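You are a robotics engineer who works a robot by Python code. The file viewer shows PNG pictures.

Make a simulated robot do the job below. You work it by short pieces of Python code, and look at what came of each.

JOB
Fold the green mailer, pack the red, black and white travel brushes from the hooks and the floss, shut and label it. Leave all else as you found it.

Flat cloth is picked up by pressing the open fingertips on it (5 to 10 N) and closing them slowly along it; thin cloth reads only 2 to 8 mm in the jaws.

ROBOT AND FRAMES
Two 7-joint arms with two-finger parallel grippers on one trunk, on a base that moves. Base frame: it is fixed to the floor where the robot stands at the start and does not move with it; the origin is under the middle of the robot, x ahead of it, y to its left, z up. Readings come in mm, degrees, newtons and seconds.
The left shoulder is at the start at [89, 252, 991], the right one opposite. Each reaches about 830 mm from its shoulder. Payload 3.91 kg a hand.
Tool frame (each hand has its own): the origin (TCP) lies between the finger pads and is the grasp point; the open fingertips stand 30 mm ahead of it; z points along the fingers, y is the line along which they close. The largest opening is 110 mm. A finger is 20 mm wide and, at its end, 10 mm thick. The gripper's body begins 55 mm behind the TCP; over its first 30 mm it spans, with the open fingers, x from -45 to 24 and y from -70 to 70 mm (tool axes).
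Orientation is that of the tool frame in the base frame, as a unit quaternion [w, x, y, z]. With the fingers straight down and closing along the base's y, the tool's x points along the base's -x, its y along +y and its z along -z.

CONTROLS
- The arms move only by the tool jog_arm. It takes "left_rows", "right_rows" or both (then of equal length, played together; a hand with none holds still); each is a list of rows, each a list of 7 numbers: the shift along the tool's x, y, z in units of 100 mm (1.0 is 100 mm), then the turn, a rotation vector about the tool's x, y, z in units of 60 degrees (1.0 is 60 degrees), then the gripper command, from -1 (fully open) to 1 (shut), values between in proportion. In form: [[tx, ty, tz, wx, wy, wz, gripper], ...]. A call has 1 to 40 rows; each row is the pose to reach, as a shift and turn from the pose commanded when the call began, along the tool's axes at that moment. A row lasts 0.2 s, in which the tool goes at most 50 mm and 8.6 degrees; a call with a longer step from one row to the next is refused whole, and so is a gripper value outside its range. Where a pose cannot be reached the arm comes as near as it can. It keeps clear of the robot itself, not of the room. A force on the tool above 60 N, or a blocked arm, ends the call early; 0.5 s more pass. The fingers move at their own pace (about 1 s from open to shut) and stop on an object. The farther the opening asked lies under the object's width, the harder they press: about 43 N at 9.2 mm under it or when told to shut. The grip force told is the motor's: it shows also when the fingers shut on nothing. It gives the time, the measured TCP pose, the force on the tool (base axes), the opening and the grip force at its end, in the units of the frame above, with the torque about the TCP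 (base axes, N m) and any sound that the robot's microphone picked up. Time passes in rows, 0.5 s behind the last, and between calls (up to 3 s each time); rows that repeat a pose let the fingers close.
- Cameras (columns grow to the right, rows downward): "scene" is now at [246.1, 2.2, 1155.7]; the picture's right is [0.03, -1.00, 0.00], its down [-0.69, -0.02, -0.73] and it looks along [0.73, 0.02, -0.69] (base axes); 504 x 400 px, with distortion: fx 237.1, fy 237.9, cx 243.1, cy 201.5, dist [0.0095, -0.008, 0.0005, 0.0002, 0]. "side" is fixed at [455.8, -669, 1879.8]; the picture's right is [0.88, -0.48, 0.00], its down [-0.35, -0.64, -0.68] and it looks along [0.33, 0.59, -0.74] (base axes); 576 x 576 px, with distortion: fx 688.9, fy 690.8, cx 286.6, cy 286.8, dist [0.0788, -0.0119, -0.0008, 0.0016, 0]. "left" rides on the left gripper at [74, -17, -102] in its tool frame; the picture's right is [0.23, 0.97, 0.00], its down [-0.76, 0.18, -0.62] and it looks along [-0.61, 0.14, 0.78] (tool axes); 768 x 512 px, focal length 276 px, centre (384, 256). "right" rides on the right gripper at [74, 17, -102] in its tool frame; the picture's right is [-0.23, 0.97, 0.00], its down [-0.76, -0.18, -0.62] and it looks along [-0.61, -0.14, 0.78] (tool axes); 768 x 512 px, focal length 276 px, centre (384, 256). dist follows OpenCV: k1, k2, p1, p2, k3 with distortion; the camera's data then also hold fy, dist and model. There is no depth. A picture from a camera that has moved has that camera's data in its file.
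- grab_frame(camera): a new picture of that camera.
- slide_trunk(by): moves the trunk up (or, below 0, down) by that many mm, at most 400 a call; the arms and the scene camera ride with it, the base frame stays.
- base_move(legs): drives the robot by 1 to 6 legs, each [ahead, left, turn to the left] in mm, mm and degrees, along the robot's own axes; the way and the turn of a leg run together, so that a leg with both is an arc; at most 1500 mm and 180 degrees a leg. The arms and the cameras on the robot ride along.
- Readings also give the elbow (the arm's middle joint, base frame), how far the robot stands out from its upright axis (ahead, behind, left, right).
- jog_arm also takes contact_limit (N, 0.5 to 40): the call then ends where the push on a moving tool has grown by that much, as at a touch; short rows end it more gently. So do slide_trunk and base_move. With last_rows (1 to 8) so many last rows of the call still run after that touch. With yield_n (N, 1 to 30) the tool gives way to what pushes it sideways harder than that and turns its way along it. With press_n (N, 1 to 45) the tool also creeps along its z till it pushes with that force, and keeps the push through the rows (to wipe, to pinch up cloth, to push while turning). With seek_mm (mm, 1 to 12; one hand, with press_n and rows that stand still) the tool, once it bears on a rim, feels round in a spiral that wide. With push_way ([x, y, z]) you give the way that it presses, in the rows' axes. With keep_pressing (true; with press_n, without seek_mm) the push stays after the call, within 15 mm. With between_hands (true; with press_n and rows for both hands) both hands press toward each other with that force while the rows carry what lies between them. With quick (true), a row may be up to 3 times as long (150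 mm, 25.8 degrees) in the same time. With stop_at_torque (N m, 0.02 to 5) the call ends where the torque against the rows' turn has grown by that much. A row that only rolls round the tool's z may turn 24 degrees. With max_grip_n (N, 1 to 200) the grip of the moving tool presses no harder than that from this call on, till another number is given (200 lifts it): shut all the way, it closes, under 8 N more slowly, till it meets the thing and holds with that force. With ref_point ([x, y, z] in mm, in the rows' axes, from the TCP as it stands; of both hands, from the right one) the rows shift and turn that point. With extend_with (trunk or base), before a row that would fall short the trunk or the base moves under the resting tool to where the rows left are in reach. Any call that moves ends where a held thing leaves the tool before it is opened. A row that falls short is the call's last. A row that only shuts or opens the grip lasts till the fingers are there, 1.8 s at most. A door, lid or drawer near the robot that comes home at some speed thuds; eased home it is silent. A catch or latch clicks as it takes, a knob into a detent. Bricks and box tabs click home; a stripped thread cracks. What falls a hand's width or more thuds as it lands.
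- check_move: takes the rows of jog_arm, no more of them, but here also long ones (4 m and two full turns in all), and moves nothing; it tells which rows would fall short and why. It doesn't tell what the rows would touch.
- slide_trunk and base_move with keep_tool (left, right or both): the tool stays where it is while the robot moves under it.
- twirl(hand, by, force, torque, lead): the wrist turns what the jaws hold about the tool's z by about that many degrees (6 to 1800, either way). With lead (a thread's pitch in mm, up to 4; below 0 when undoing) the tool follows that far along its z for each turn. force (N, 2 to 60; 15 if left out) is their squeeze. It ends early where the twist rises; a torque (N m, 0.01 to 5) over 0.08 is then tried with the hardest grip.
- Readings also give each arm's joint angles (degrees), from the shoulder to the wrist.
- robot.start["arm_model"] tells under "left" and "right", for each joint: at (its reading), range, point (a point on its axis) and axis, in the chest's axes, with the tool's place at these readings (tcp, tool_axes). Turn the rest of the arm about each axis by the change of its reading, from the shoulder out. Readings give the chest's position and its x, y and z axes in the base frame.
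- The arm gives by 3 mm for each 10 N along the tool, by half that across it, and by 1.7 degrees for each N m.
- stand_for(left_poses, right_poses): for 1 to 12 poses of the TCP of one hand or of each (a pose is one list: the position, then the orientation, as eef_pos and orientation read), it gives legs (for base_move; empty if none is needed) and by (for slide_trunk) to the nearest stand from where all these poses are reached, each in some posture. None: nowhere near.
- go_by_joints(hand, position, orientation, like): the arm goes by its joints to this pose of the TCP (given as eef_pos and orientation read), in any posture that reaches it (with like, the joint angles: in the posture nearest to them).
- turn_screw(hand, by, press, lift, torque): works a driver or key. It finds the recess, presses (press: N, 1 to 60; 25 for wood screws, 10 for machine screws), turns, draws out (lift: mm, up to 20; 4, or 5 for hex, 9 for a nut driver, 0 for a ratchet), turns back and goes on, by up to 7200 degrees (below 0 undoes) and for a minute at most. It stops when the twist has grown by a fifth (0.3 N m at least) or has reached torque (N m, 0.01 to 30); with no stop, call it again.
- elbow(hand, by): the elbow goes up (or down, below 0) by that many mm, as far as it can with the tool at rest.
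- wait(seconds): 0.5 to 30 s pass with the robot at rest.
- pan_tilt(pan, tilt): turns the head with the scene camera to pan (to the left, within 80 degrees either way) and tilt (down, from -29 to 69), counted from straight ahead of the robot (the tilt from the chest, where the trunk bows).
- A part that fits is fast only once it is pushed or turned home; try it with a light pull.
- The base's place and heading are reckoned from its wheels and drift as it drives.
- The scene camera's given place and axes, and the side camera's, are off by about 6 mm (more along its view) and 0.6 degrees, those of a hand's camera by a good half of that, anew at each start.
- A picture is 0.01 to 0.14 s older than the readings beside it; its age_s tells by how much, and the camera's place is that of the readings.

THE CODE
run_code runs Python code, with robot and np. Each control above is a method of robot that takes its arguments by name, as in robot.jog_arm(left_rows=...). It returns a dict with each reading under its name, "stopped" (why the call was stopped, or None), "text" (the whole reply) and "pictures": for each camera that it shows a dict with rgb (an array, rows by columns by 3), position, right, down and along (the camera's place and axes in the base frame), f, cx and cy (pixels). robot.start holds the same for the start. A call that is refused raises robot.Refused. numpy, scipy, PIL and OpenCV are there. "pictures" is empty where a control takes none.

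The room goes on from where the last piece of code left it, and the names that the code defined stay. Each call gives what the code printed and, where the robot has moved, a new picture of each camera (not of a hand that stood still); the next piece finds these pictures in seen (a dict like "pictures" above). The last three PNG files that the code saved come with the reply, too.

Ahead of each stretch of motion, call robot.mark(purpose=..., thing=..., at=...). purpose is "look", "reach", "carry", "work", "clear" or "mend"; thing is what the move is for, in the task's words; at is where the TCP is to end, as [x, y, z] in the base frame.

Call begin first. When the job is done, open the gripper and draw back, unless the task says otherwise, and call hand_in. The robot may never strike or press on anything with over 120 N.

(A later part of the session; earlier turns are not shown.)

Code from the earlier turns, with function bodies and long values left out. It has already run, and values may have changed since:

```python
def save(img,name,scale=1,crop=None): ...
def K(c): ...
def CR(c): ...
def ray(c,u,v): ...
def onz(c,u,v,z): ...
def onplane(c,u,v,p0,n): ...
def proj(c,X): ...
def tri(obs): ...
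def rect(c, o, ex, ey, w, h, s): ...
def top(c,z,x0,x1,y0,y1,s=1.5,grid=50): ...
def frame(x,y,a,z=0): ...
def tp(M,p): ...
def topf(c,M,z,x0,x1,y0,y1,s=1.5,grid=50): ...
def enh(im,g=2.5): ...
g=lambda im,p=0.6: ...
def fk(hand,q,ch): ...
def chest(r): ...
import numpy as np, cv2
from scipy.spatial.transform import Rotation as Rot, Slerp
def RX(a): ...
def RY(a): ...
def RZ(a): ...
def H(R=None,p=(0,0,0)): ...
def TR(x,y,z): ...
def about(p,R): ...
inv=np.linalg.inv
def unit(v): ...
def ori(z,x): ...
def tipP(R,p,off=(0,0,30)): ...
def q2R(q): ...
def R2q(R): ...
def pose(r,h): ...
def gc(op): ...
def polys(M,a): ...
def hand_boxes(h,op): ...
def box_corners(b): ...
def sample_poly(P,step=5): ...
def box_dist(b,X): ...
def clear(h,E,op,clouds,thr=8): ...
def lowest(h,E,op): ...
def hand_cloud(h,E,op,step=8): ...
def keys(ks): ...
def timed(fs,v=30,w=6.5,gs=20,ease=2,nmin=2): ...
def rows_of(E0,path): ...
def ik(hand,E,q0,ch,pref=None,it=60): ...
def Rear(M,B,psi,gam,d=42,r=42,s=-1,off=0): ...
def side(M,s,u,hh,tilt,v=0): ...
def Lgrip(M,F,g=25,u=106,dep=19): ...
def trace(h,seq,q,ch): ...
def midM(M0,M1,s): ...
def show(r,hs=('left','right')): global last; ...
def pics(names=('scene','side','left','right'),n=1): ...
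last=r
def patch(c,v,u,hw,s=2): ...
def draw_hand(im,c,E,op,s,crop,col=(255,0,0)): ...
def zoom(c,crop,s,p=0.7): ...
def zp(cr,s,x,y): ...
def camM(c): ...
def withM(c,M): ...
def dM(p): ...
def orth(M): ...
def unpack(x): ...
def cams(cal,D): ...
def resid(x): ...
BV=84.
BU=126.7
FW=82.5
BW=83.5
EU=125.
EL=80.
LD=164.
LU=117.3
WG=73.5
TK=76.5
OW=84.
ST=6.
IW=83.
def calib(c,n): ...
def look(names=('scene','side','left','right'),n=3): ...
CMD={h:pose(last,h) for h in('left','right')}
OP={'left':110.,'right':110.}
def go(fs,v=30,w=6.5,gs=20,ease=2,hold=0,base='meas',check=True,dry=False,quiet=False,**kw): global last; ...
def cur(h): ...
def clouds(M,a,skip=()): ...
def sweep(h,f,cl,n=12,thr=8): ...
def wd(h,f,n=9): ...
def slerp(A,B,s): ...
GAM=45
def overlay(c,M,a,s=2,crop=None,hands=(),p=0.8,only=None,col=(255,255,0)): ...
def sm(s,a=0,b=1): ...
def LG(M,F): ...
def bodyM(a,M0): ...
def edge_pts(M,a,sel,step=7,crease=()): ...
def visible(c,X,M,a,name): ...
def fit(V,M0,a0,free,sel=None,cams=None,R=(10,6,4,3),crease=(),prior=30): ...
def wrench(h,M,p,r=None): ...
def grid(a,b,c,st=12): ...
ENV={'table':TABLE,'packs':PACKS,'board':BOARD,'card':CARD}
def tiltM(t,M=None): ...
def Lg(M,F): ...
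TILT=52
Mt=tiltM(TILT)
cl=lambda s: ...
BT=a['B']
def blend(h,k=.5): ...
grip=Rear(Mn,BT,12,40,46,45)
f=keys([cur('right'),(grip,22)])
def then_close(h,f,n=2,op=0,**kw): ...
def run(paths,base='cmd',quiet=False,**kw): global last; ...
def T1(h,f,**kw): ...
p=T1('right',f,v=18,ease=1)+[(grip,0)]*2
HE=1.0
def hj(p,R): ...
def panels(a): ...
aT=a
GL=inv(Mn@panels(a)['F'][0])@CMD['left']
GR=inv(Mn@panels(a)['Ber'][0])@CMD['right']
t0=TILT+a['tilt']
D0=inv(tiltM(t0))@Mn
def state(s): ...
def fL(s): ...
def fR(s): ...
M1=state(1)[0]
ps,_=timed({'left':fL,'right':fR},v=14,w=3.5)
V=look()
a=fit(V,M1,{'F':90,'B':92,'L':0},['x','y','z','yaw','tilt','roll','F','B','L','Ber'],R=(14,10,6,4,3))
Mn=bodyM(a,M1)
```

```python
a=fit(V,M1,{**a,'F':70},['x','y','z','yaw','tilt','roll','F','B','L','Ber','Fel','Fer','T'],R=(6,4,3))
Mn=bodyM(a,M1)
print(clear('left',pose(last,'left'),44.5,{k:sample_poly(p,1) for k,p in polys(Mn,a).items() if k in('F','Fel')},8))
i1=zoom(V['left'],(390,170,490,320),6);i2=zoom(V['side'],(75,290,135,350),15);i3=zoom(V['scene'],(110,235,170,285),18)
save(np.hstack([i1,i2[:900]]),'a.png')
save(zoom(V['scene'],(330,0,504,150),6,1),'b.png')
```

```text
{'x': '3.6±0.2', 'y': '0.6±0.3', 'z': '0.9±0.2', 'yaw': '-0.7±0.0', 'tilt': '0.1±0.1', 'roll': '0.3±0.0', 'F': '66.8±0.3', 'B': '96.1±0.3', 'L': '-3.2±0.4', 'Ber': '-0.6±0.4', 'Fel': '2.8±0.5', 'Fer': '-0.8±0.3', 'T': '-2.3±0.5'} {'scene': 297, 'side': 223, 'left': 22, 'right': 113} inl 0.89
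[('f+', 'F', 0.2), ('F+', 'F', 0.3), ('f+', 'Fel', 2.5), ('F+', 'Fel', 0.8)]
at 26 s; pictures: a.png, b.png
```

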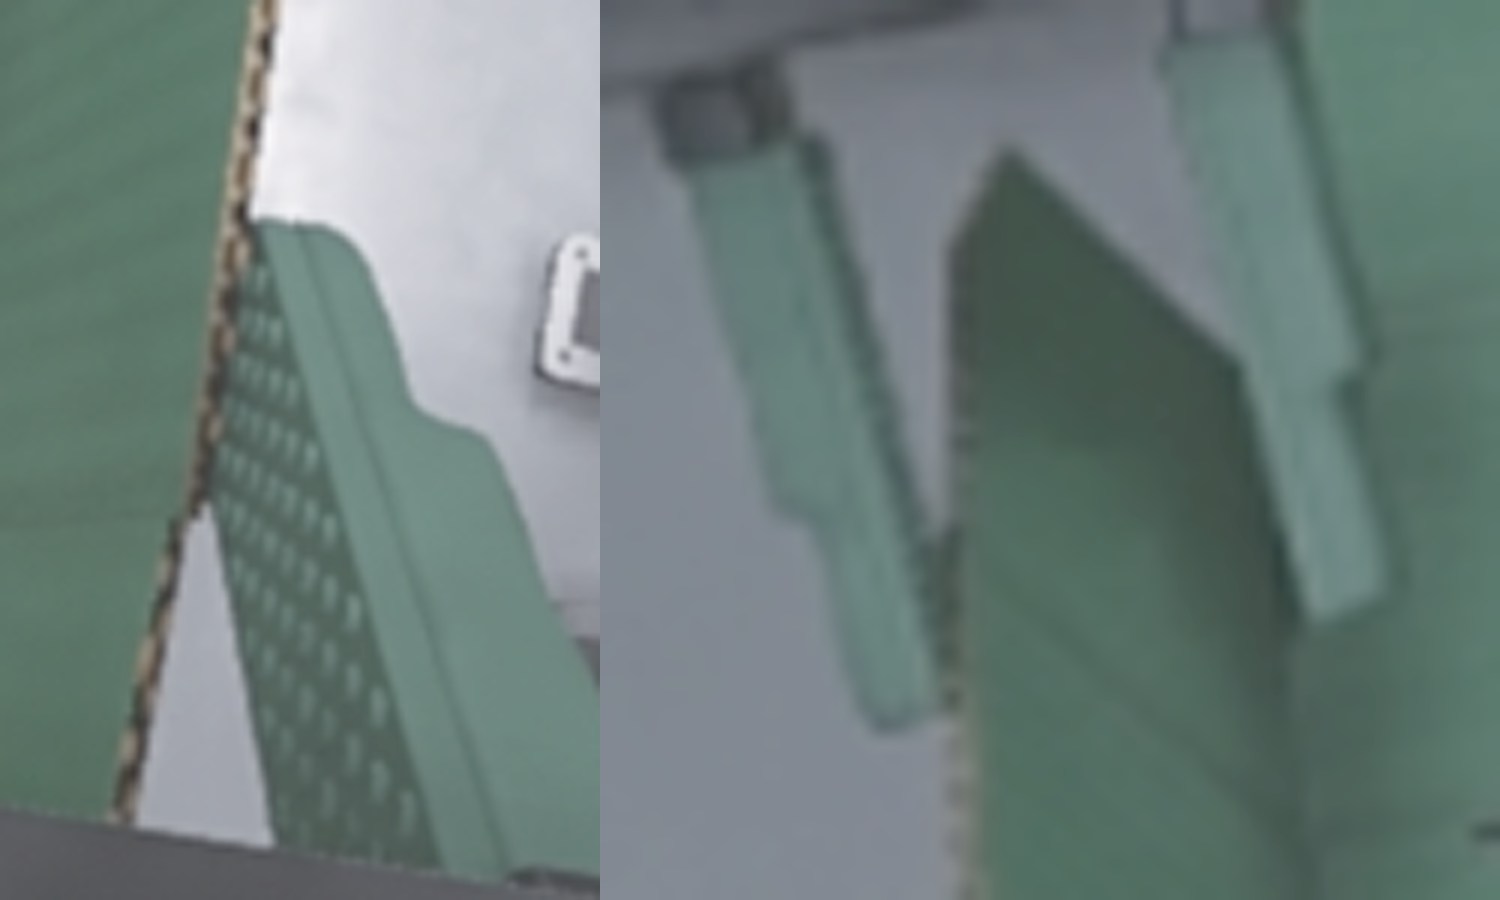

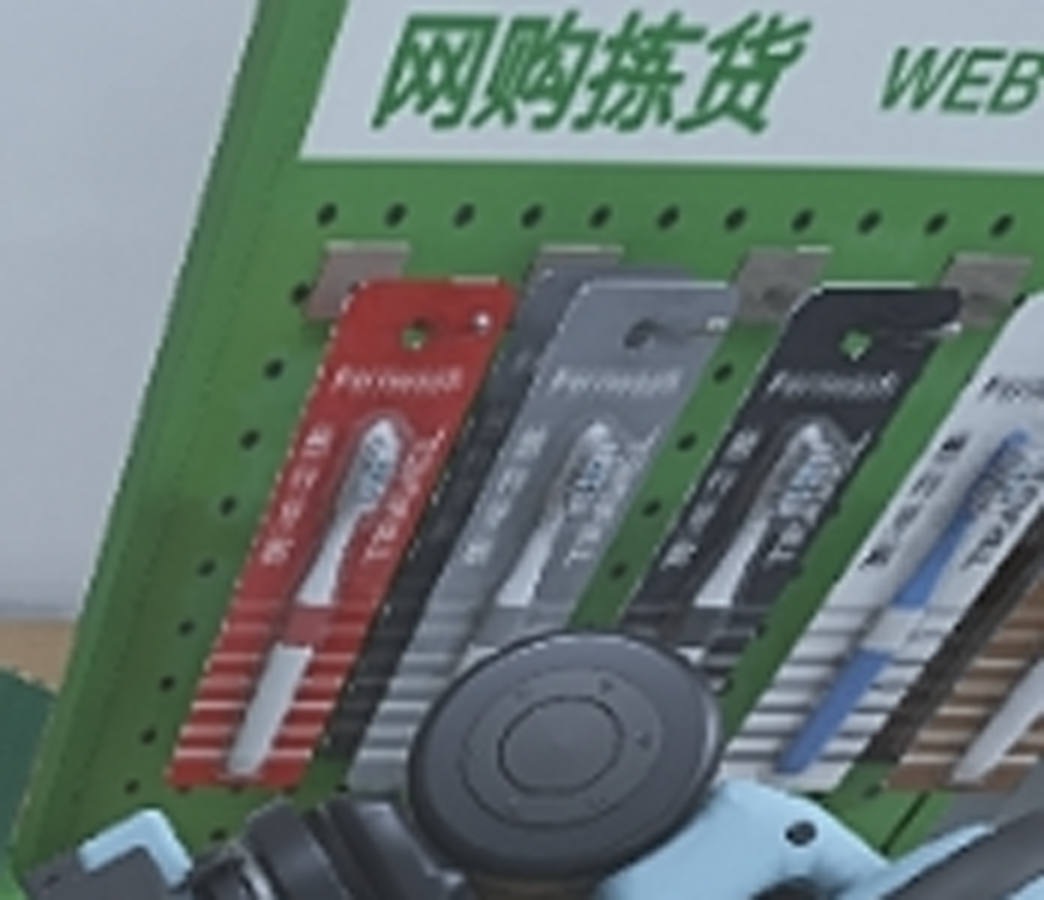

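```python
r=robot.wait(seconds=1.5);show(r)
print(wrench('left',Mn,[-BV,0,0]),wrench('right',Mn,[BV,0,0]))
```

```text
time: 27.2
   left_eef_pos: [565.6, 228.1, 872.6]
   left_orientation: [-0.271, -0.543, 0.746, -0.273]
   left_wrist_force: [-0.9, 2.1, 0.1]
   left_mean force: [-0.43, 0.46, -0.51]
   left_torque: [-0.03, 0.01, 0.01]
   left_finger_gap: 44.5
   left_finger_force: 0.4
   right_eef_pos: [651.1, -128.3, 846.4]
   right_orientation: [0.355, -0.567, 0.706, 0.232]
   right_wrist_force: [-0.1, -0.2, 0.7]
   right_mean force: [-0.01, -0.61, 0.73]
   right_torque: [0.01, 0.25, -0.02]
   right_finger_gap: 1.9
   right_finger_force: 42.7
([-0.54, 0.33, -0.51], [-0.125, -0.054, 0.074]) ([0.16, -0.59, 0.73], [-0.162, 0.256, 0.011])
at 27 s; pictures: scene, side
```

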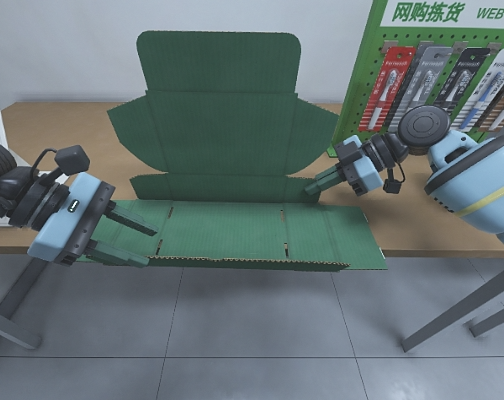

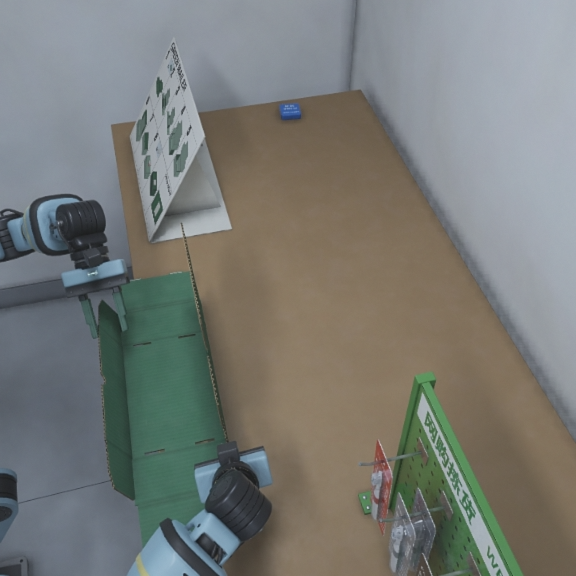

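```python
aU=a;Mu=Mn
blend('left',.5)
def f(s): return Lgrip(Mu,86-26*s,GAM,106-8*s,12+14*s),44
print(tp(inv(Mu),CMD['left'][:3,3]),tp(inv(Mu),f(0)[0][:3,3]))
f=keys([(CMD['left'],44)]+[f(s) for s in(.33,.66,1)])
robot.mark(purpose='mend',thing='front wall of the green mailer',at=f(1)[0][:3,3].tolist())
go({'left':f},v=15,w=4,hold=3);
V=look()
a=fit(V,M1,{**a,'F':50},['x','y','z','yaw','tilt','roll','F','B','L','Ber','Fel','Fer','T'],R=(14,10,6,4,3))
Mn=bodyM(a,M1)
print(clear('left',pose(last,'left'),44.5,{k:sample_poly(p,1) for k,p in polys(Mn,a).items() if k in('F','Fel')},18))
print(wrench('left',Mn,[-BV,0,0]))
save(overlay(V['left'],Mn,a,1.5,hands=['left']),'c.png')
```

```text
[-96.5 125.7  91.7] [-91.4 127.2  92.4]
left 11 rows; off target (tool) [ 0.  -0.9  0.7] [-0.2 -0.  -0.2] q [  62.   54.  -20.  138. -100.   69.  -45.]
   time: 29.5
   left_eef_pos: [538.9, 228.5, 849.8]
   left_orientation: [-0.149, -0.462, 0.772, -0.412]
   left_wrist_force: [-0.5, -0.4, -0.1]
   left_mean force: [-0.21, 0.15, 0.22]
   left_torque: [-0.01, 0.0, -0.04]
   left_finger_gap: 44.5
   left_finger_force: 0.0
{'x': '3.3±0.2', 'y': '0.8±0.3', 'z': '0.6±0.2', 'yaw': '-0.6±0.0', 'tilt': '0.1±0.1', 'roll': '0.2±0.0', 'F': '59.3±0.3', 'B': '96.1±0.3', 'L': '-3.0±0.5', 'Ber': '-0.7±0.4', 'Fel': '1.1±0.7', 'Fer': '0.3±0.4', 'T': '-3.9±0.6'} {'scene': 346, 'side': 253, 'left': 23, 'right': 110} inl 0.9
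[('conn', 'Fel', 14.5)]
([-0.24, 0.09, 0.22], [0.01, -0.011, -0.015])
at 30 s; pictures: scene, left, side, c.png
```

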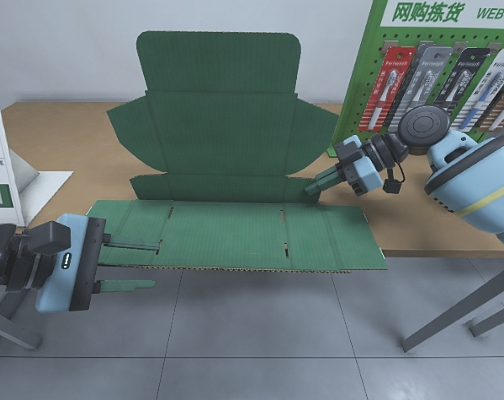

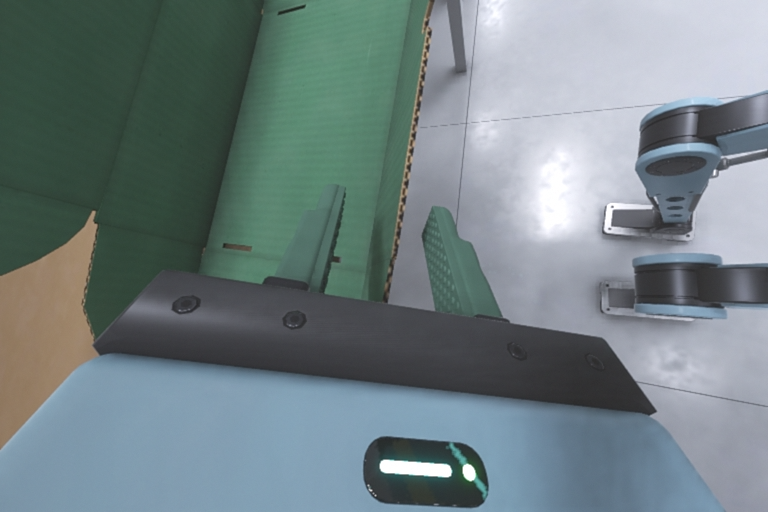

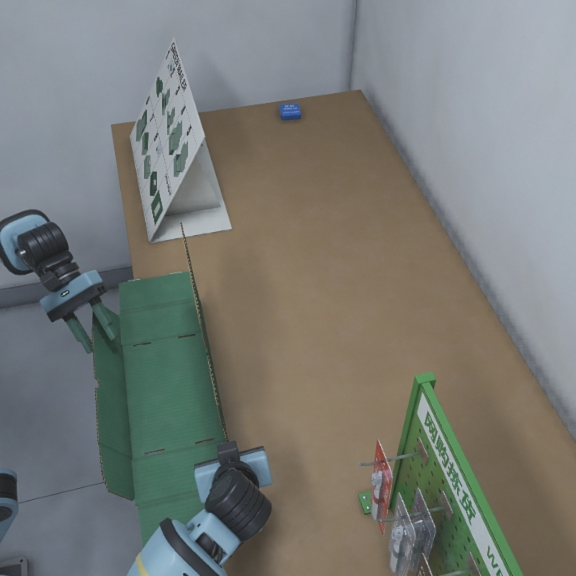

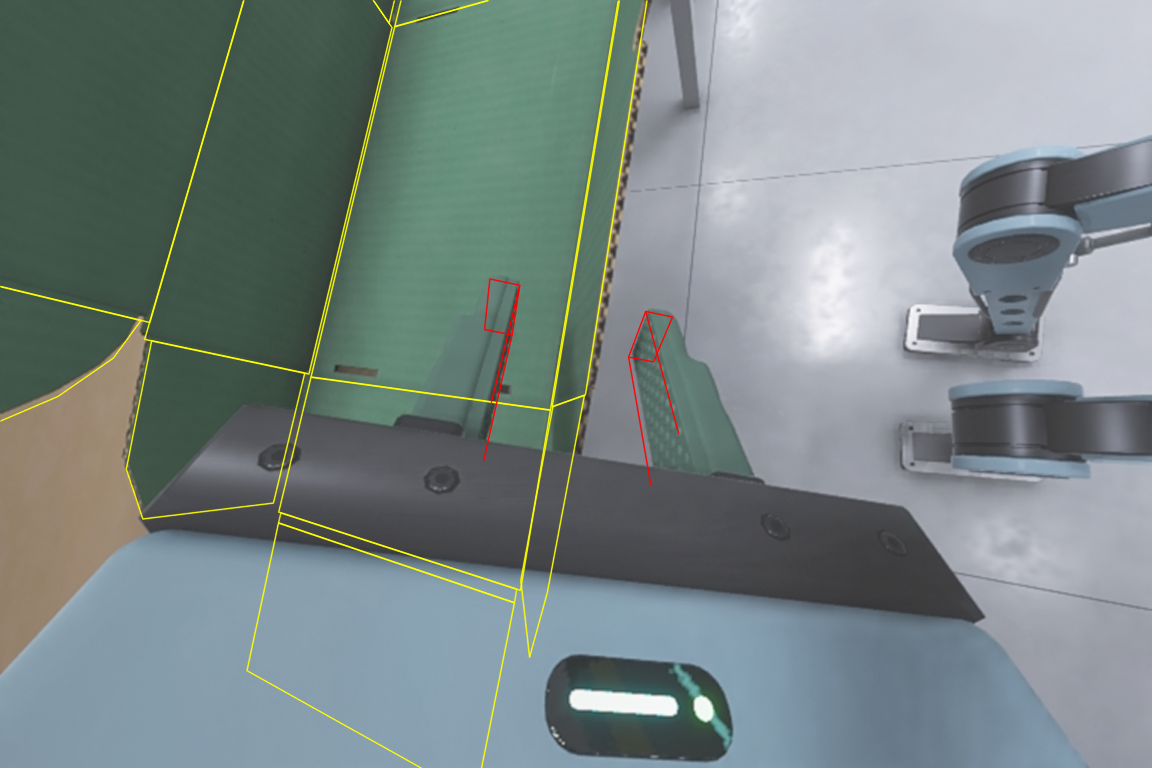

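```python
aU=a;Mu=Mn
def pushF(M,F,Hh,u,r=66,op=44):
    R=Lgrip(M,Hh,GAM)[:3,:3]
    p=tp(M@panels({'F':F})['F'][0],[-r,u,-1.3])
    return tipP(R,p,(-10,op/2,30)),op
blend('left',.5)
def Fof(s): return np.interp(s,[0,1],[59,165])
ks=[(CMD['left'],44),(Lgrip(Mu,60,GAM,0,26),44),pushF(Mu,57,60,-70,60)]+[pushF(Mu,F,np.interp(F,[59,100,165],[60,80,84]),-80,np.interp(F,[59,100],[62,66])) for F in(70,85,100,115,130,145,157,165)]
f=keys(ks)
for k,F in zip(ks,[59,59,59,70,85,100,115,130,145,157,165]):
    print(F,clear('left',k[0],44,{**clouds(Mu,{**aU,'F':F}),'R':hand_cloud('right',pose(last,'right'),0),**ENV},15))
back=keys([pushF(Mu,F,np.interp(F,[59,100,165],[60,80,84]),-80) for F in(165,150,135,120,105,90,80,72)])
go({'left':f},v=28,w=5,dry=True);
```

```text
59 [('conn', 'Fel', 14.8)]
59 [('conn', 'F', 5.9)]
59 [('f+', 'F', 3.0), ('F+', 'F', 3.0)]
70 [('f+', 'F', 1.4), ('F+', 'F', 2.3)]
85 [('f+', 'F', 1.6), ('F+', 'F', 4.0)]
100 [('f+', 'F', 1.7), ('F+', 'F', 5.5)]
115 [('f+', 'F', 1.9), ('F+', 'F', 8.1)]
130 [('f+', 'F', 2.0), ('F+', 'F', 10.3)]
145 [('f+', 'F', 2.0), ('F+', 'F', 12.0)]
157 [('f+', 'F', 1.9), ('F+', 'F', 12.9)]
165 [('f+', 'F', 1.7), ('F+', 'F', 13.2)]
16 rows; every row is in reach
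at 30 s; pictures: scene, side
```

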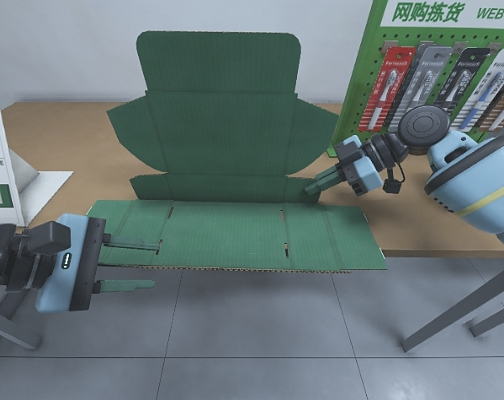

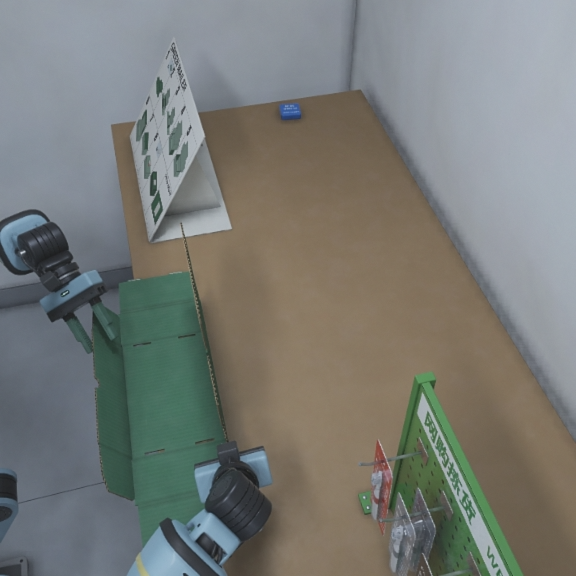

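```python
def pf(F): return pushF(Mu,F,np.interp(F,[59,100,165],[60,80,84]),-80,np.interp(F,[59,100],[62,66]))
ks=[(CMD['left'],44),(Lgrip(Mu,60,GAM,20,18),44),(Lgrip(Mu,63,GAM,-50,17),44),pushF(Mu,57,61,-72,62)]+[pf(F) for F in(70,85,100,115,130)]
robot.mark(purpose='work',thing='front wall of the green mailer',at=pf(165)[0][:3,3].tolist())
go({'left':keys(ks)},v=lambda s:30 if s<.6 else 16,w=5);
print(wrench('left',Mu,[-BV,0,0]))
go({'left':keys([pf(F) for F in(130,145,157,165)])},v=10,ease=0,hold=2,contact_limit=10);
print(wrench('left',Mu,[-BV,0,0]))
V=look()
a=fit(V,M1,{**aU,'F':163},['x','y','z','yaw','tilt','roll','F','B','L','Ber'],R=(10,6,4,3))
Mn=bodyM(a,M1)
save(overlay(V['side'],Mn,a,3,(60,200,360,576),hands=['left']),'a.png')
```

```text
left 15 rows; off target (tool) [ 0.7  2.3 -0.4] [-0.1  0.3  0.1] q [  91.   15.  -41.  103. -108.   86.  -29.]
   time: 33.0
   left_eef_pos: [580.3, 25.2, 865.7]
   left_orientation: [-0.264, -0.534, 0.751, -0.283]
   left_wrist_force: [-3.7, 3.6, 1.0]
   left_torque: [0.1, 0.13, -0.1]
   left_finger_gap: 44.7
   left_finger_force: 1.5
([-4.53, 2.48, 1.0], [-0.215, -0.287, -0.261])
left 7 rows; off target (tool) [ 19.6  10.  -20.2] [0.3 0.6 0.8] q [  91.   15.  -41.  100. -106.   85.  -31.]
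   time: 34.7
   left_eef_pos: [593.2, 22.4, 858.8]
   left_orientation: [-0.274, -0.537, 0.749, -0.276]
   left_wrist_force: [-1.0, 0.9, 3.6]
   left_torque: [0.03, 0.15, -0.05]
   left_finger_gap: 44.8
   left_finger_force: 0.9
   stopped in row 4 (left hand): the force on the tool changed by as much as was asked; the commanded pose now lies on the row's line, as far along as the tool got
([-1.2, 0.62, 3.6], [-0.294, -0.19, -0.086])
{'x': '4.1±0.2', 'y': '-1.9±0.3', 'z': '-0.3±0.2', 'yaw': '0.2±0.1', 'tilt': '-0.1±0.2', 'roll': '-0.2±0.1', 'F': '166.7±0.4', 'B': '95.0±0.3', 'L': '-0.3±0.4', 'Ber': '2.3±0.7'} {'scene': 184, 'side': 163, 'left': 65, 'right': 110} inl 0.82
at 35 s; pictures: scene, left, side, a.png
```

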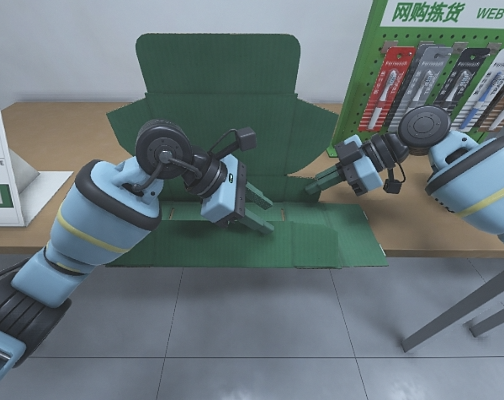

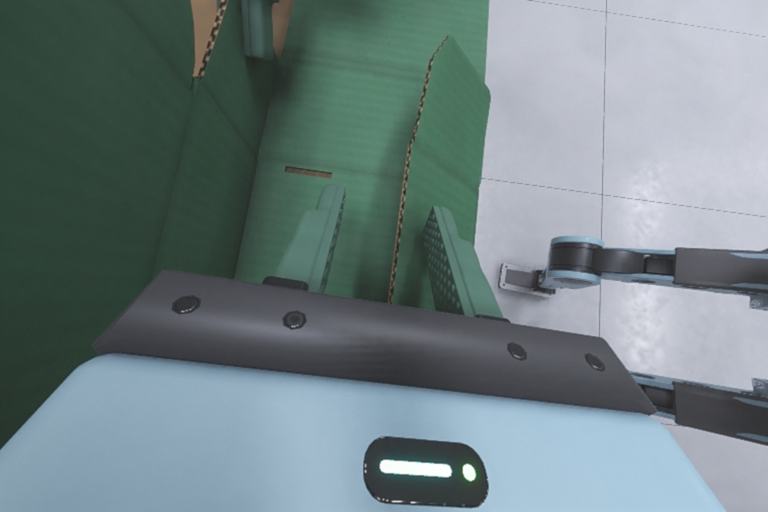

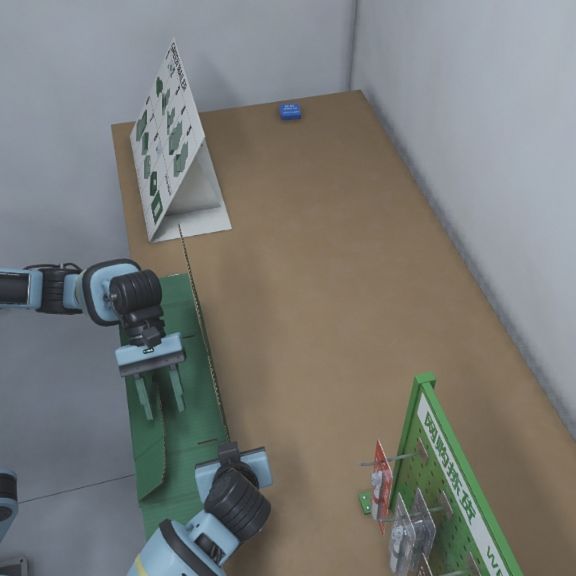

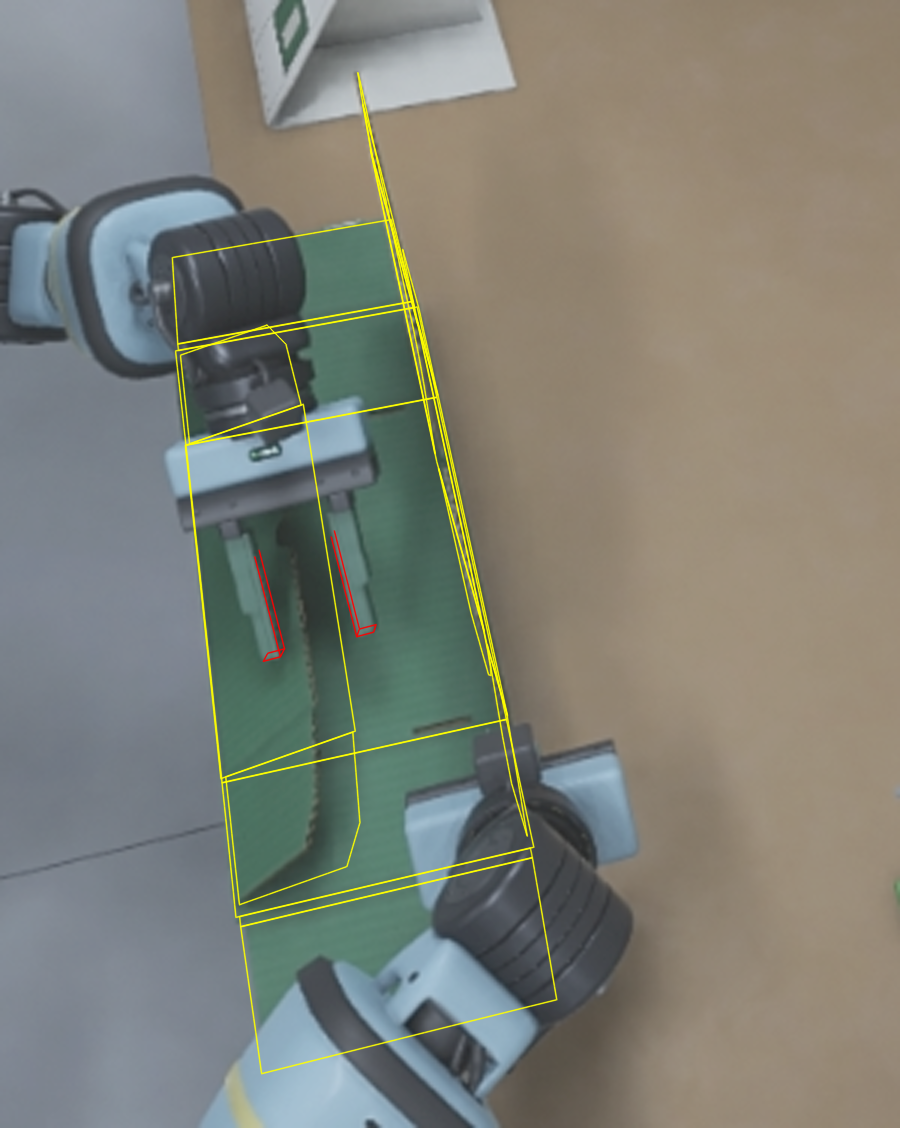

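```python
a=fit(V,M1,{**aU,'F':138},['x','y','z','yaw','tilt','roll','F','B','L','Ber','Fer','Fel'],R=(8,6,4,3))
Mn=bodyM(a,M1)
for E in (pose(last,'left'),):
    c=tp(inv(Mn),tp(E,[-10,22.3,30]));print(c,np.hypot(c[0]+BV,c[2]-1),180-np.degrees(np.arctan2(c[2]-1,c[0]+BV)))
print(wrench('left',Mn,[-BV,0,0]),wrench('right',Mn,[BV,0,0]),last['right_wrist_force'])
print((inv(Mn@panels(a)['Ber'][0])@pose(last,'right')@TR(0,0,30)).round(2))
save(overlay(V['left'],Mn,a,1.5,hands=['left']),'c.png');save(overlay(V['right'],Mn,a,1.5,hands=['right']),'b.png')
```

```text
{'x': '4.5±0.2', 'y': '-2.1±0.3', 'z': '-1.0±0.2', 'yaw': '0.3±0.1', 'tilt': '0.4±0.1', 'roll': '-0.1±0.1', 'F': '137.5±0.3', 'B': '94.9±0.3', 'L': '-0.6±0.4', 'Ber': '2.5±0.5', 'Fer': '-2.6±0.4', 'Fel': '-1.7±0.5'} {'scene': 217, 'side': 180, 'left': 77, 'right': 112} inl 0.91
[-36.  -76.5  48.4] 67.5013148452663 135.33669407386662
([-1.17, 0.62, 3.61], [-0.284, -0.183, -0.082]) ([2.52, -0.17, -0.32], [0.057, 0.14, 0.267]) [2.4, -0.8, -0.3]
[[ -0.8   0.   -0.6  45.5]
 [ -0.6  -0.    0.8 -44.7]
 [ -0.    1.    0.   -1.8]
 [  0.    0.    0.    1. ]]
at 35 s; pictures: c.png, b.png
```

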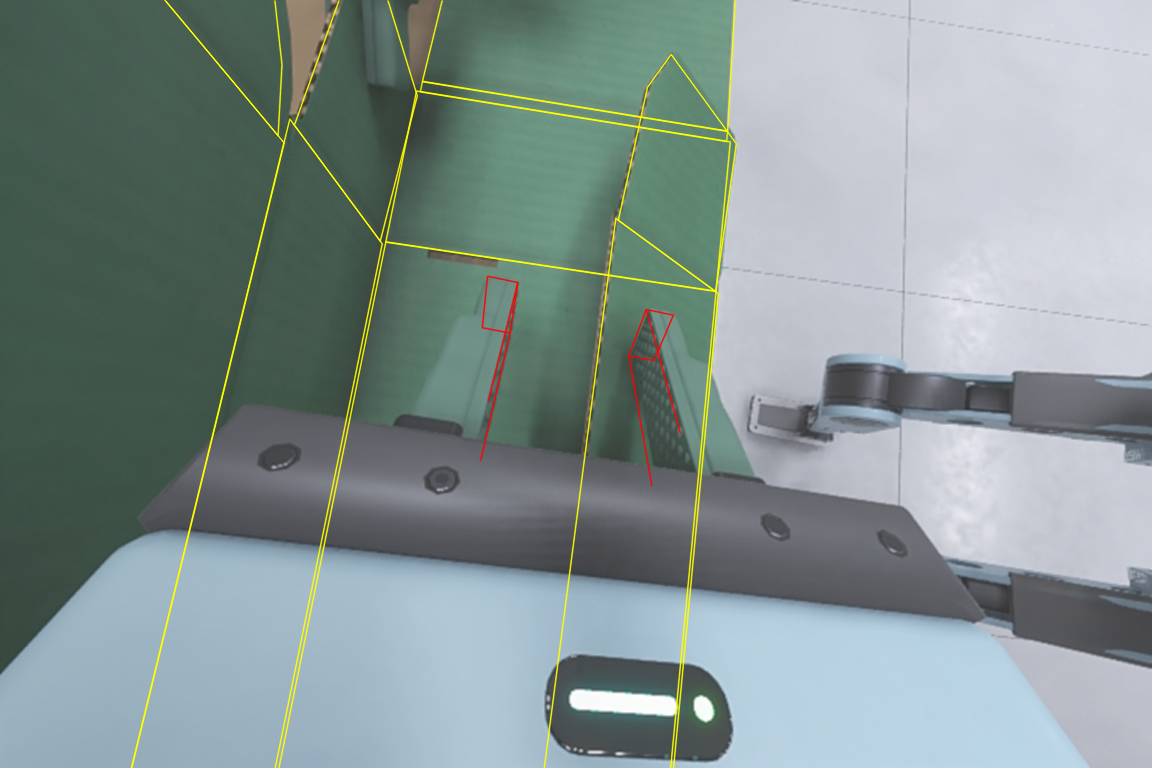

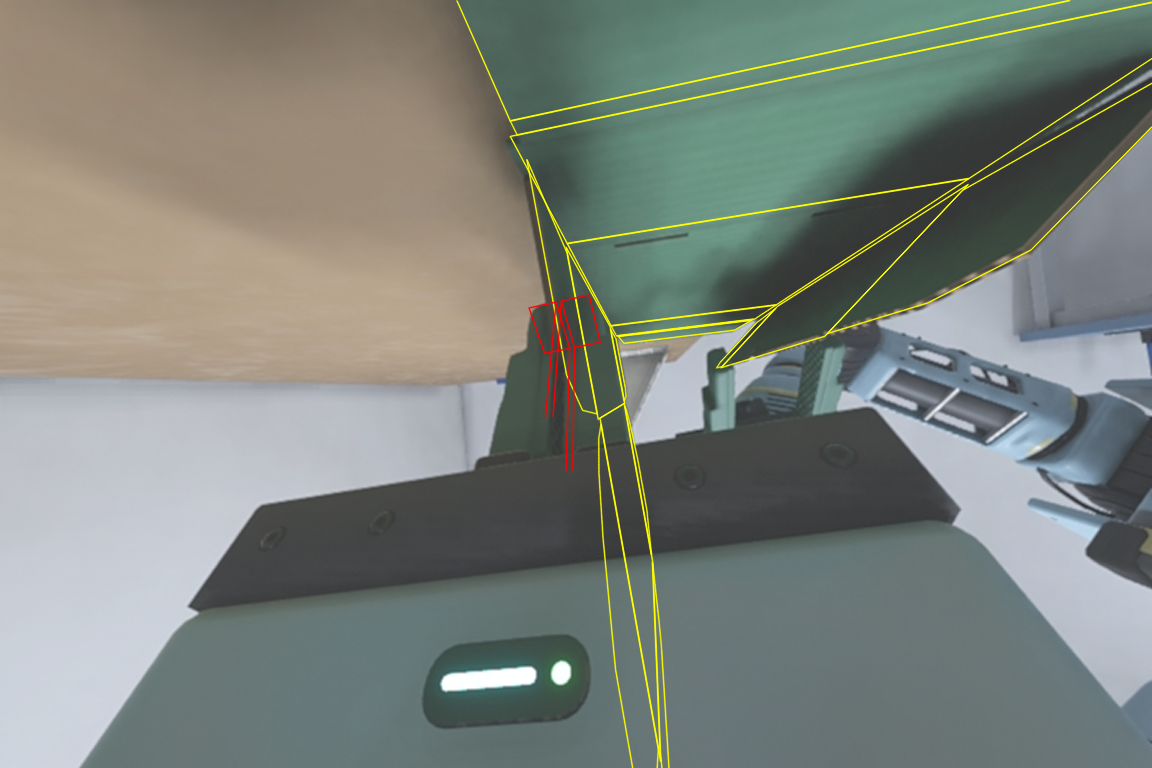

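```python
aU=a;Mu=Mn
E0=CMD['left']
def f(s): 
    c0=tp(inv(Mu),tp(E0,[-10,22.3,30]));c1=tp(about([-BV,0,1],RY(24*s)),c0)
    return H(E0[:3,:3],E0[:3,3]+Mu[:3,:3]@(c1-c0)),44
go({'left':f},v=4,ease=0,hold=2,contact_limit=8);
print(wrench('left',Mu,[-BV,0,0]))
V=look()
c=tp(inv(Mn),tp(pose(last,'left'),[-10,22.3,30]));Fg=182-np.degrees(np.arctan2(c[2]-1,c[0]+BV));print(Fg)
a=fit(V,M1,{**aU,'F':Fg},['x','y','z','yaw','tilt','roll','F','B','L','Ber','Fer','Fel'],R=(6,4,3))
```

```text
left 10 rows; off target (tool) [ 16.8   9.5 -16.6] [-0.1 -0.  -0.3] q [  91.   14.  -41.   99. -106.   85.  -31.]
   time: 36.0
   left_eef_pos: [596.2, 21.9, 857.6]
   left_orientation: [-0.275, -0.539, 0.748, -0.275]
   left_wrist_force: [-1.5, 1.0, 4.3]
   left_torque: [-0.07, 0.16, -0.05]
   left_finger_gap: 44.7
   left_finger_force: 0.4
   stopped in row 4 (left hand): the force on the tool changed by as much as was asked; the commanded pose now lies on the row's line, as far along as the tool got
([-1.67, 0.59, 4.31], [-0.423, -0.296, -0.112])
139.72348779445534
{'x': '6.7±0.2', 'y': '-2.6±0.3', 'z': '-0.7±0.2', 'yaw': '0.1±0.1', 'tilt': '0.0±0.1', 'roll': '0.1±0.1', 'F': '138.5±0.2', 'B': '94.7±0.3', 'L': '0.3±0.4', 'Ber': '3.6±0.5', 'Fer': '-5.9±0.3', 'Fel': '-3.9±0.4'} {'scene': 214, 'side': 182, 'left': 77, 'right': 125} inl 0.89
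at 36 s; pictures: scene, left, side
```

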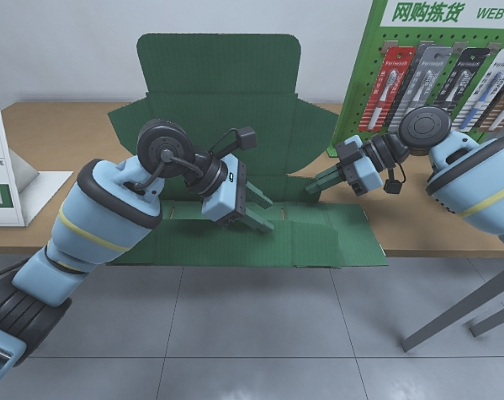

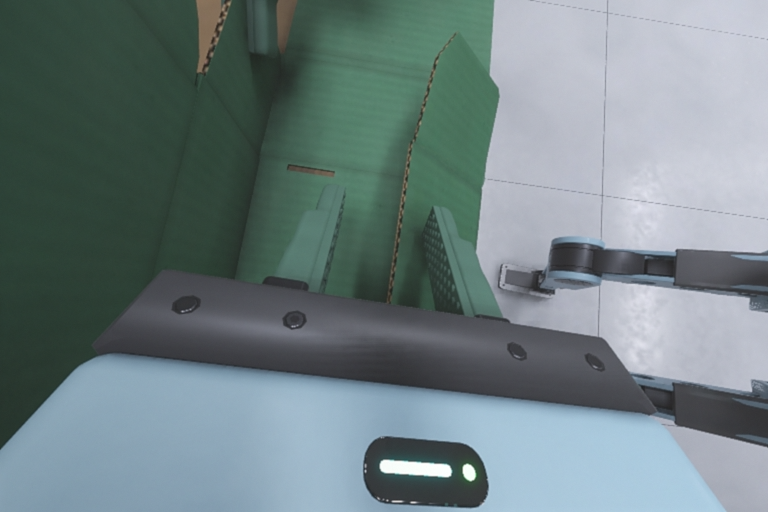

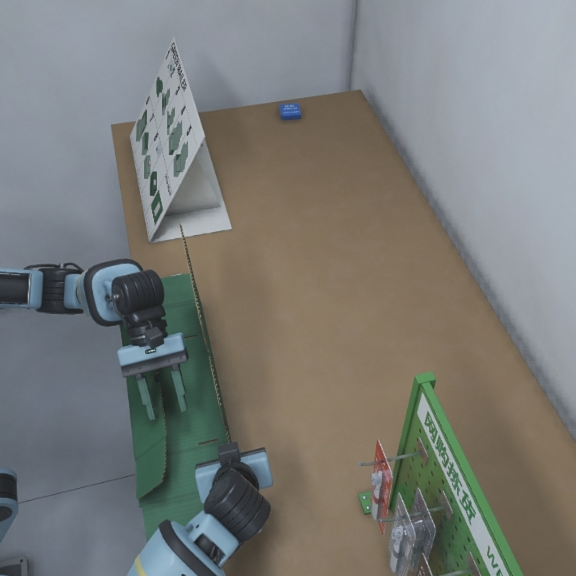

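```python
aU=a;Mu=bodyM({**a,'tilt':0,'roll':0,'z':0},M1)
def pf(F): return pushF(Mu,F,np.interp(F,[59,100,165],[62,80,84]),-76,np.interp(F,[59,100],[64,67]))
f=keys([(CMD['left'],44)]+[pf(F) for F in(125,110,95,80,62)])
robot.mark(purpose='clear',thing='front wall of the green mailer',at=f(1)[0][:3,3].tolist())
go({'left':f},v=18,w=5,hold=2);
V=look()
for F0 in (62,72,84):
    a=fit(V,M1,{**aU,'F':F0,'Fer':0,'Fel':0},['x','y','z','yaw','F','B','L','Ber','Fer','Fel'],R=(10,6,4,3))
save(overlay(V['left'],bodyM(a,M1),a,1.5,hands=['left']),'c.png')
```

```text
left 11 rows; off target (tool) [-1.2  1.7  2.4] [ 0.6 -0.4  0.3] q [  85.   21.  -47.  129. -126.   82.  -20.]
   time: 38.3
   left_eef_pos: [505.7, 44.8, 869.6]
   left_orientation: [-0.158, -0.479, 0.766, -0.399]
   left_wrist_force: [0.2, -0.4, -0.4]
   left_mean force: [-0.14, -0.17, 0.32]
   left_torque: [0.02, 0.0, -0.02]
   left_finger_gap: 44.5
   left_finger_force: 0.0
{'x': '6.0±0.2', 'y': '-2.4±0.3', 'z': '-0.3±0.2', 'yaw': '0.0±0.0', 'F': '58.8±0.3', 'B': '96.7±0.3', 'L': '-3.1±0.4', 'Ber': '1.4±0.4', 'Fer': '1.3±0.4', 'Fel': '3.0±0.8'} {'scene': 206, 'side': 195, 'left': 104, 'right': 94} inl 0.88
{'x': '6.3±0.2', 'y': '-2.5±0.3', 'z': '-0.3±0.2', 'yaw': '0.1±0.0', 'F': '75.3±0.3', 'B': '96.9±0.3', 'L': '-3.3±0.4', 'Ber': '1.6±0.4', 'Fer': '-1.3±0.3', 'Fel': '0.3±0.4'} {'scene': 206, 'side': 238, 'left': 108, 'right': 114} inl 0.9
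{'x': '6.3±0.2', 'y': '-2.5±0.3', 'z': '-0.3±0.2', 'yaw': '0.1±0.0', 'F': '75.3±0.3', 'B': '97.0±0.3', 'L': '-3.5±0.4', 'Ber': '1.5±0.4', 'Fer': '-1.2±0.3', 'Fel': '0.4±0.4'} {'scene': 208, 'side': 236, 'left': 106, 'right': 112} inl 0.89
at 38 s; pictures: scene, left, side, c.png
```

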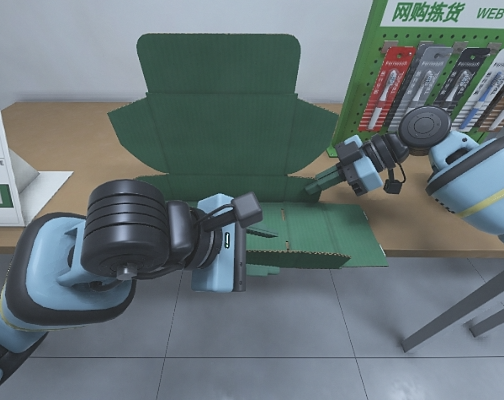

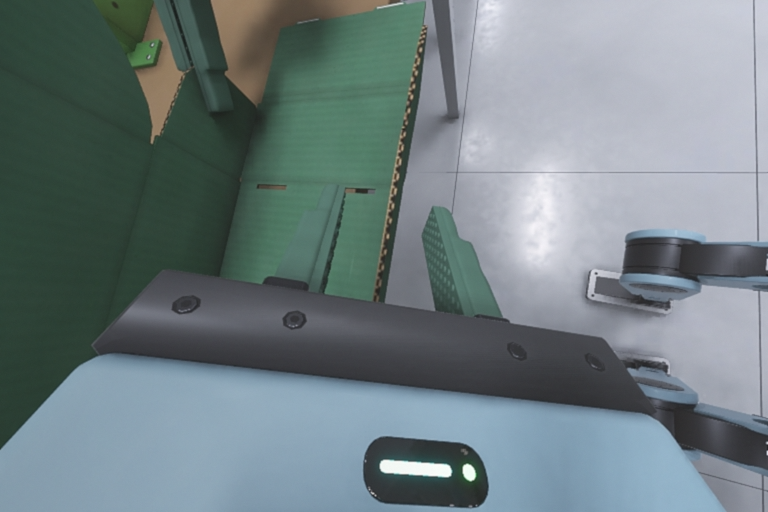

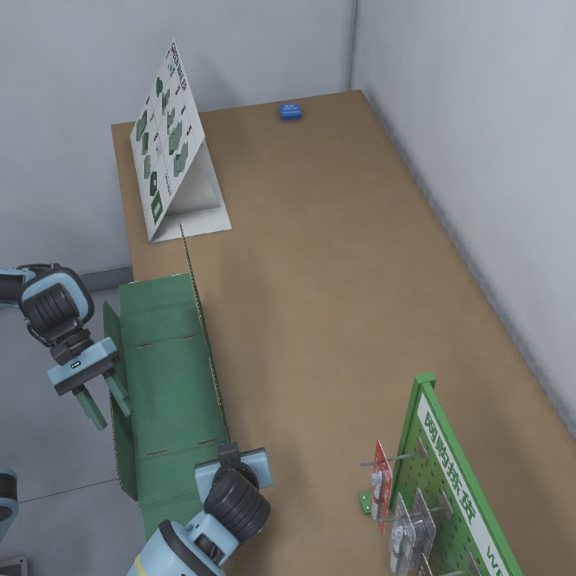

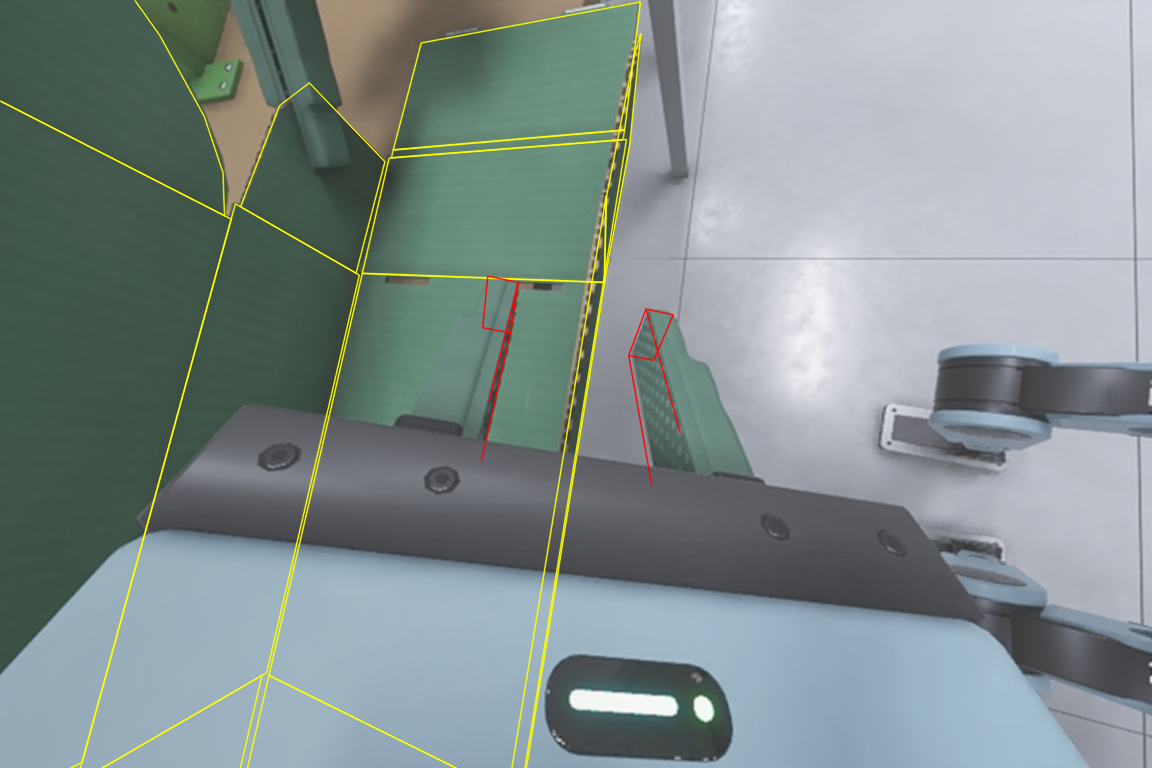

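```python
aU=a;Mu=bodyM(a,M1)
print(wrench('right',Mu,[BV,0,0]),last['right_mean force'],last['right_torque'])
def draw_boxes(im,c,h,s,crop):
    E=pose(last,h)
    for n,b in hand_boxes(h,last[h+'_finger_gap']).items():
        C=box_corners(b);q=(proj(c,tp(E,C))-np.array(crop[:2])+.5)*s-.5
        for i in range(8):
            for j in range(i):
                if (np.abs(C[i]-C[j])>0).sum()==1: cv2.line(im,tuple(q[i].astype(int).tolist()),tuple(q[j].astype(int).tolist()),(255,80,0),1,cv2.LINE_AA)
    return im
cr=(290,95,460,215);i1=draw_boxes(zoom(V['scene'],cr,6),V['scene'],'right',6,cr)
cr=(70,170,300,310);i2=draw_boxes(zoom(V['scene'],cr,4.4),V['scene'],'left',4.4,cr)
save(np.vstack([i1[:,:1010],i2[:,:1010]]),'a.png')
```

```text
([0.25, -0.07, 0.63], [-0.114, 0.125, 0.018]) [0.22, -0.13, 0.63] [0.03, 0.1, -0.03]
at 38 s; pictures: a.png
```

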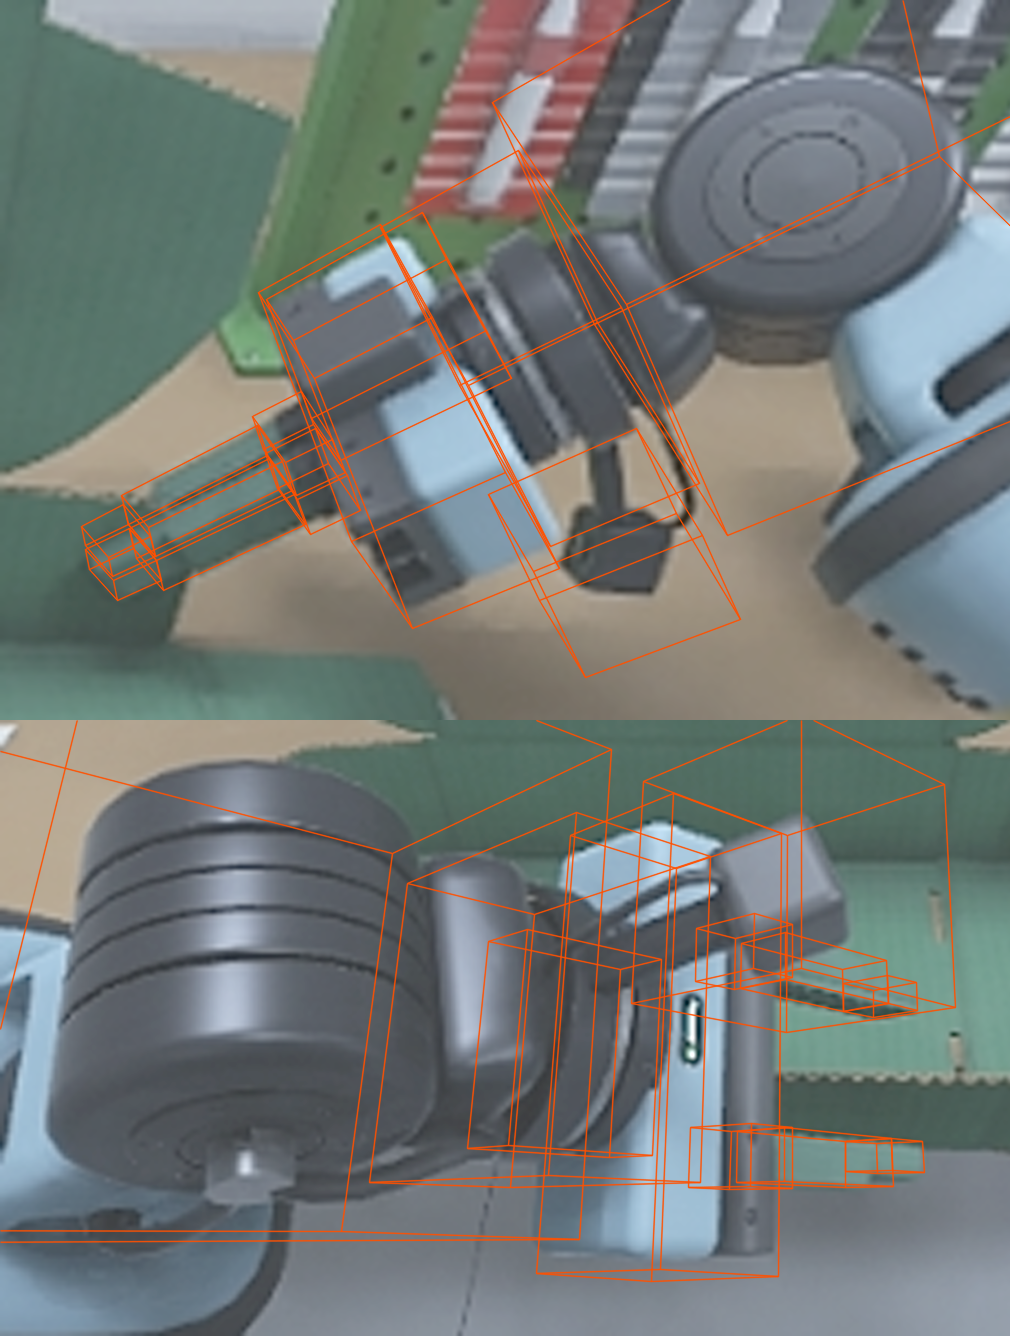

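```python
def hand_boxes(h,op):
    s=-1 if h=='left' else 1; g=op/2
    return {'f+':((-10,10),(g,g+10),(13,30)),'f-':((-10,10),(-g-10,-g),(13,30)),
     'F+':((-10,10),(g,g+14),(-38,13)),'F-':((-10,10),(-g-14,-g),(-38,13)),
     'c+':((-12,12),(g,g+15),(-55,-38)),'c-':((-12,12),(-g-15,-g),(-55,-38)),
     'body':((-23,23),(-60,60),(-98,-55)),'conn':((-45,-23),(-18,18),(-100,-56)),'fl':((-36,36),(-36,36),(-150,-98)),
     'cam':((64,100),(s*19-17,s*19+17),(-130,-94)),'br':((30,70),(s*15-10,s*15+10),(-132,-112)),'wr':((-46,46),(-46,46),(-234,-150))}
for t in (0.5,0.5,6,0.5):
    r=robot.wait(seconds=t);last=r;print(r['time'],wrench('right',Mu,[BV,0,0]),r['right_torque'])
V=look()
a=fit(V,M1,aU,['x','y','z','yaw','F','B','L','Ber','Fer','Fel'],R=(6,4,3))
```

```text
38.8 ([0.09, 0.08, 0.63], [-0.131, 0.144, -0.023]) [0.03, 0.13, -0.04]
39.3 ([0.89, 0.17, 0.95], [-0.221, 0.203, 0.13]) [0.01, 0.14, -0.04]
45.3 ([0.31, 0.11, 0.79], [-0.175, 0.198, 0.009]) [0.03, 0.17, -0.05]
45.8 ([0.42, -0.22, 0.68], [-0.129, 0.195, 0.073]) [0.03, 0.16, -0.01]
{'x': '6.3±0.2', 'y': '-2.5±0.2', 'z': '-0.4±0.2', 'yaw': '0.1±0.0', 'F': '75.2±0.3', 'B': '97.1±0.3', 'L': '-3.6±0.4', 'Ber': '1.6±0.4', 'Fer': '-1.2±0.3', 'Fel': '0.4±0.4'} {'scene': 220, 'side': 242, 'left': 109, 'right': 120} inl 0.88
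at 46 s; pictures: scene, side
```

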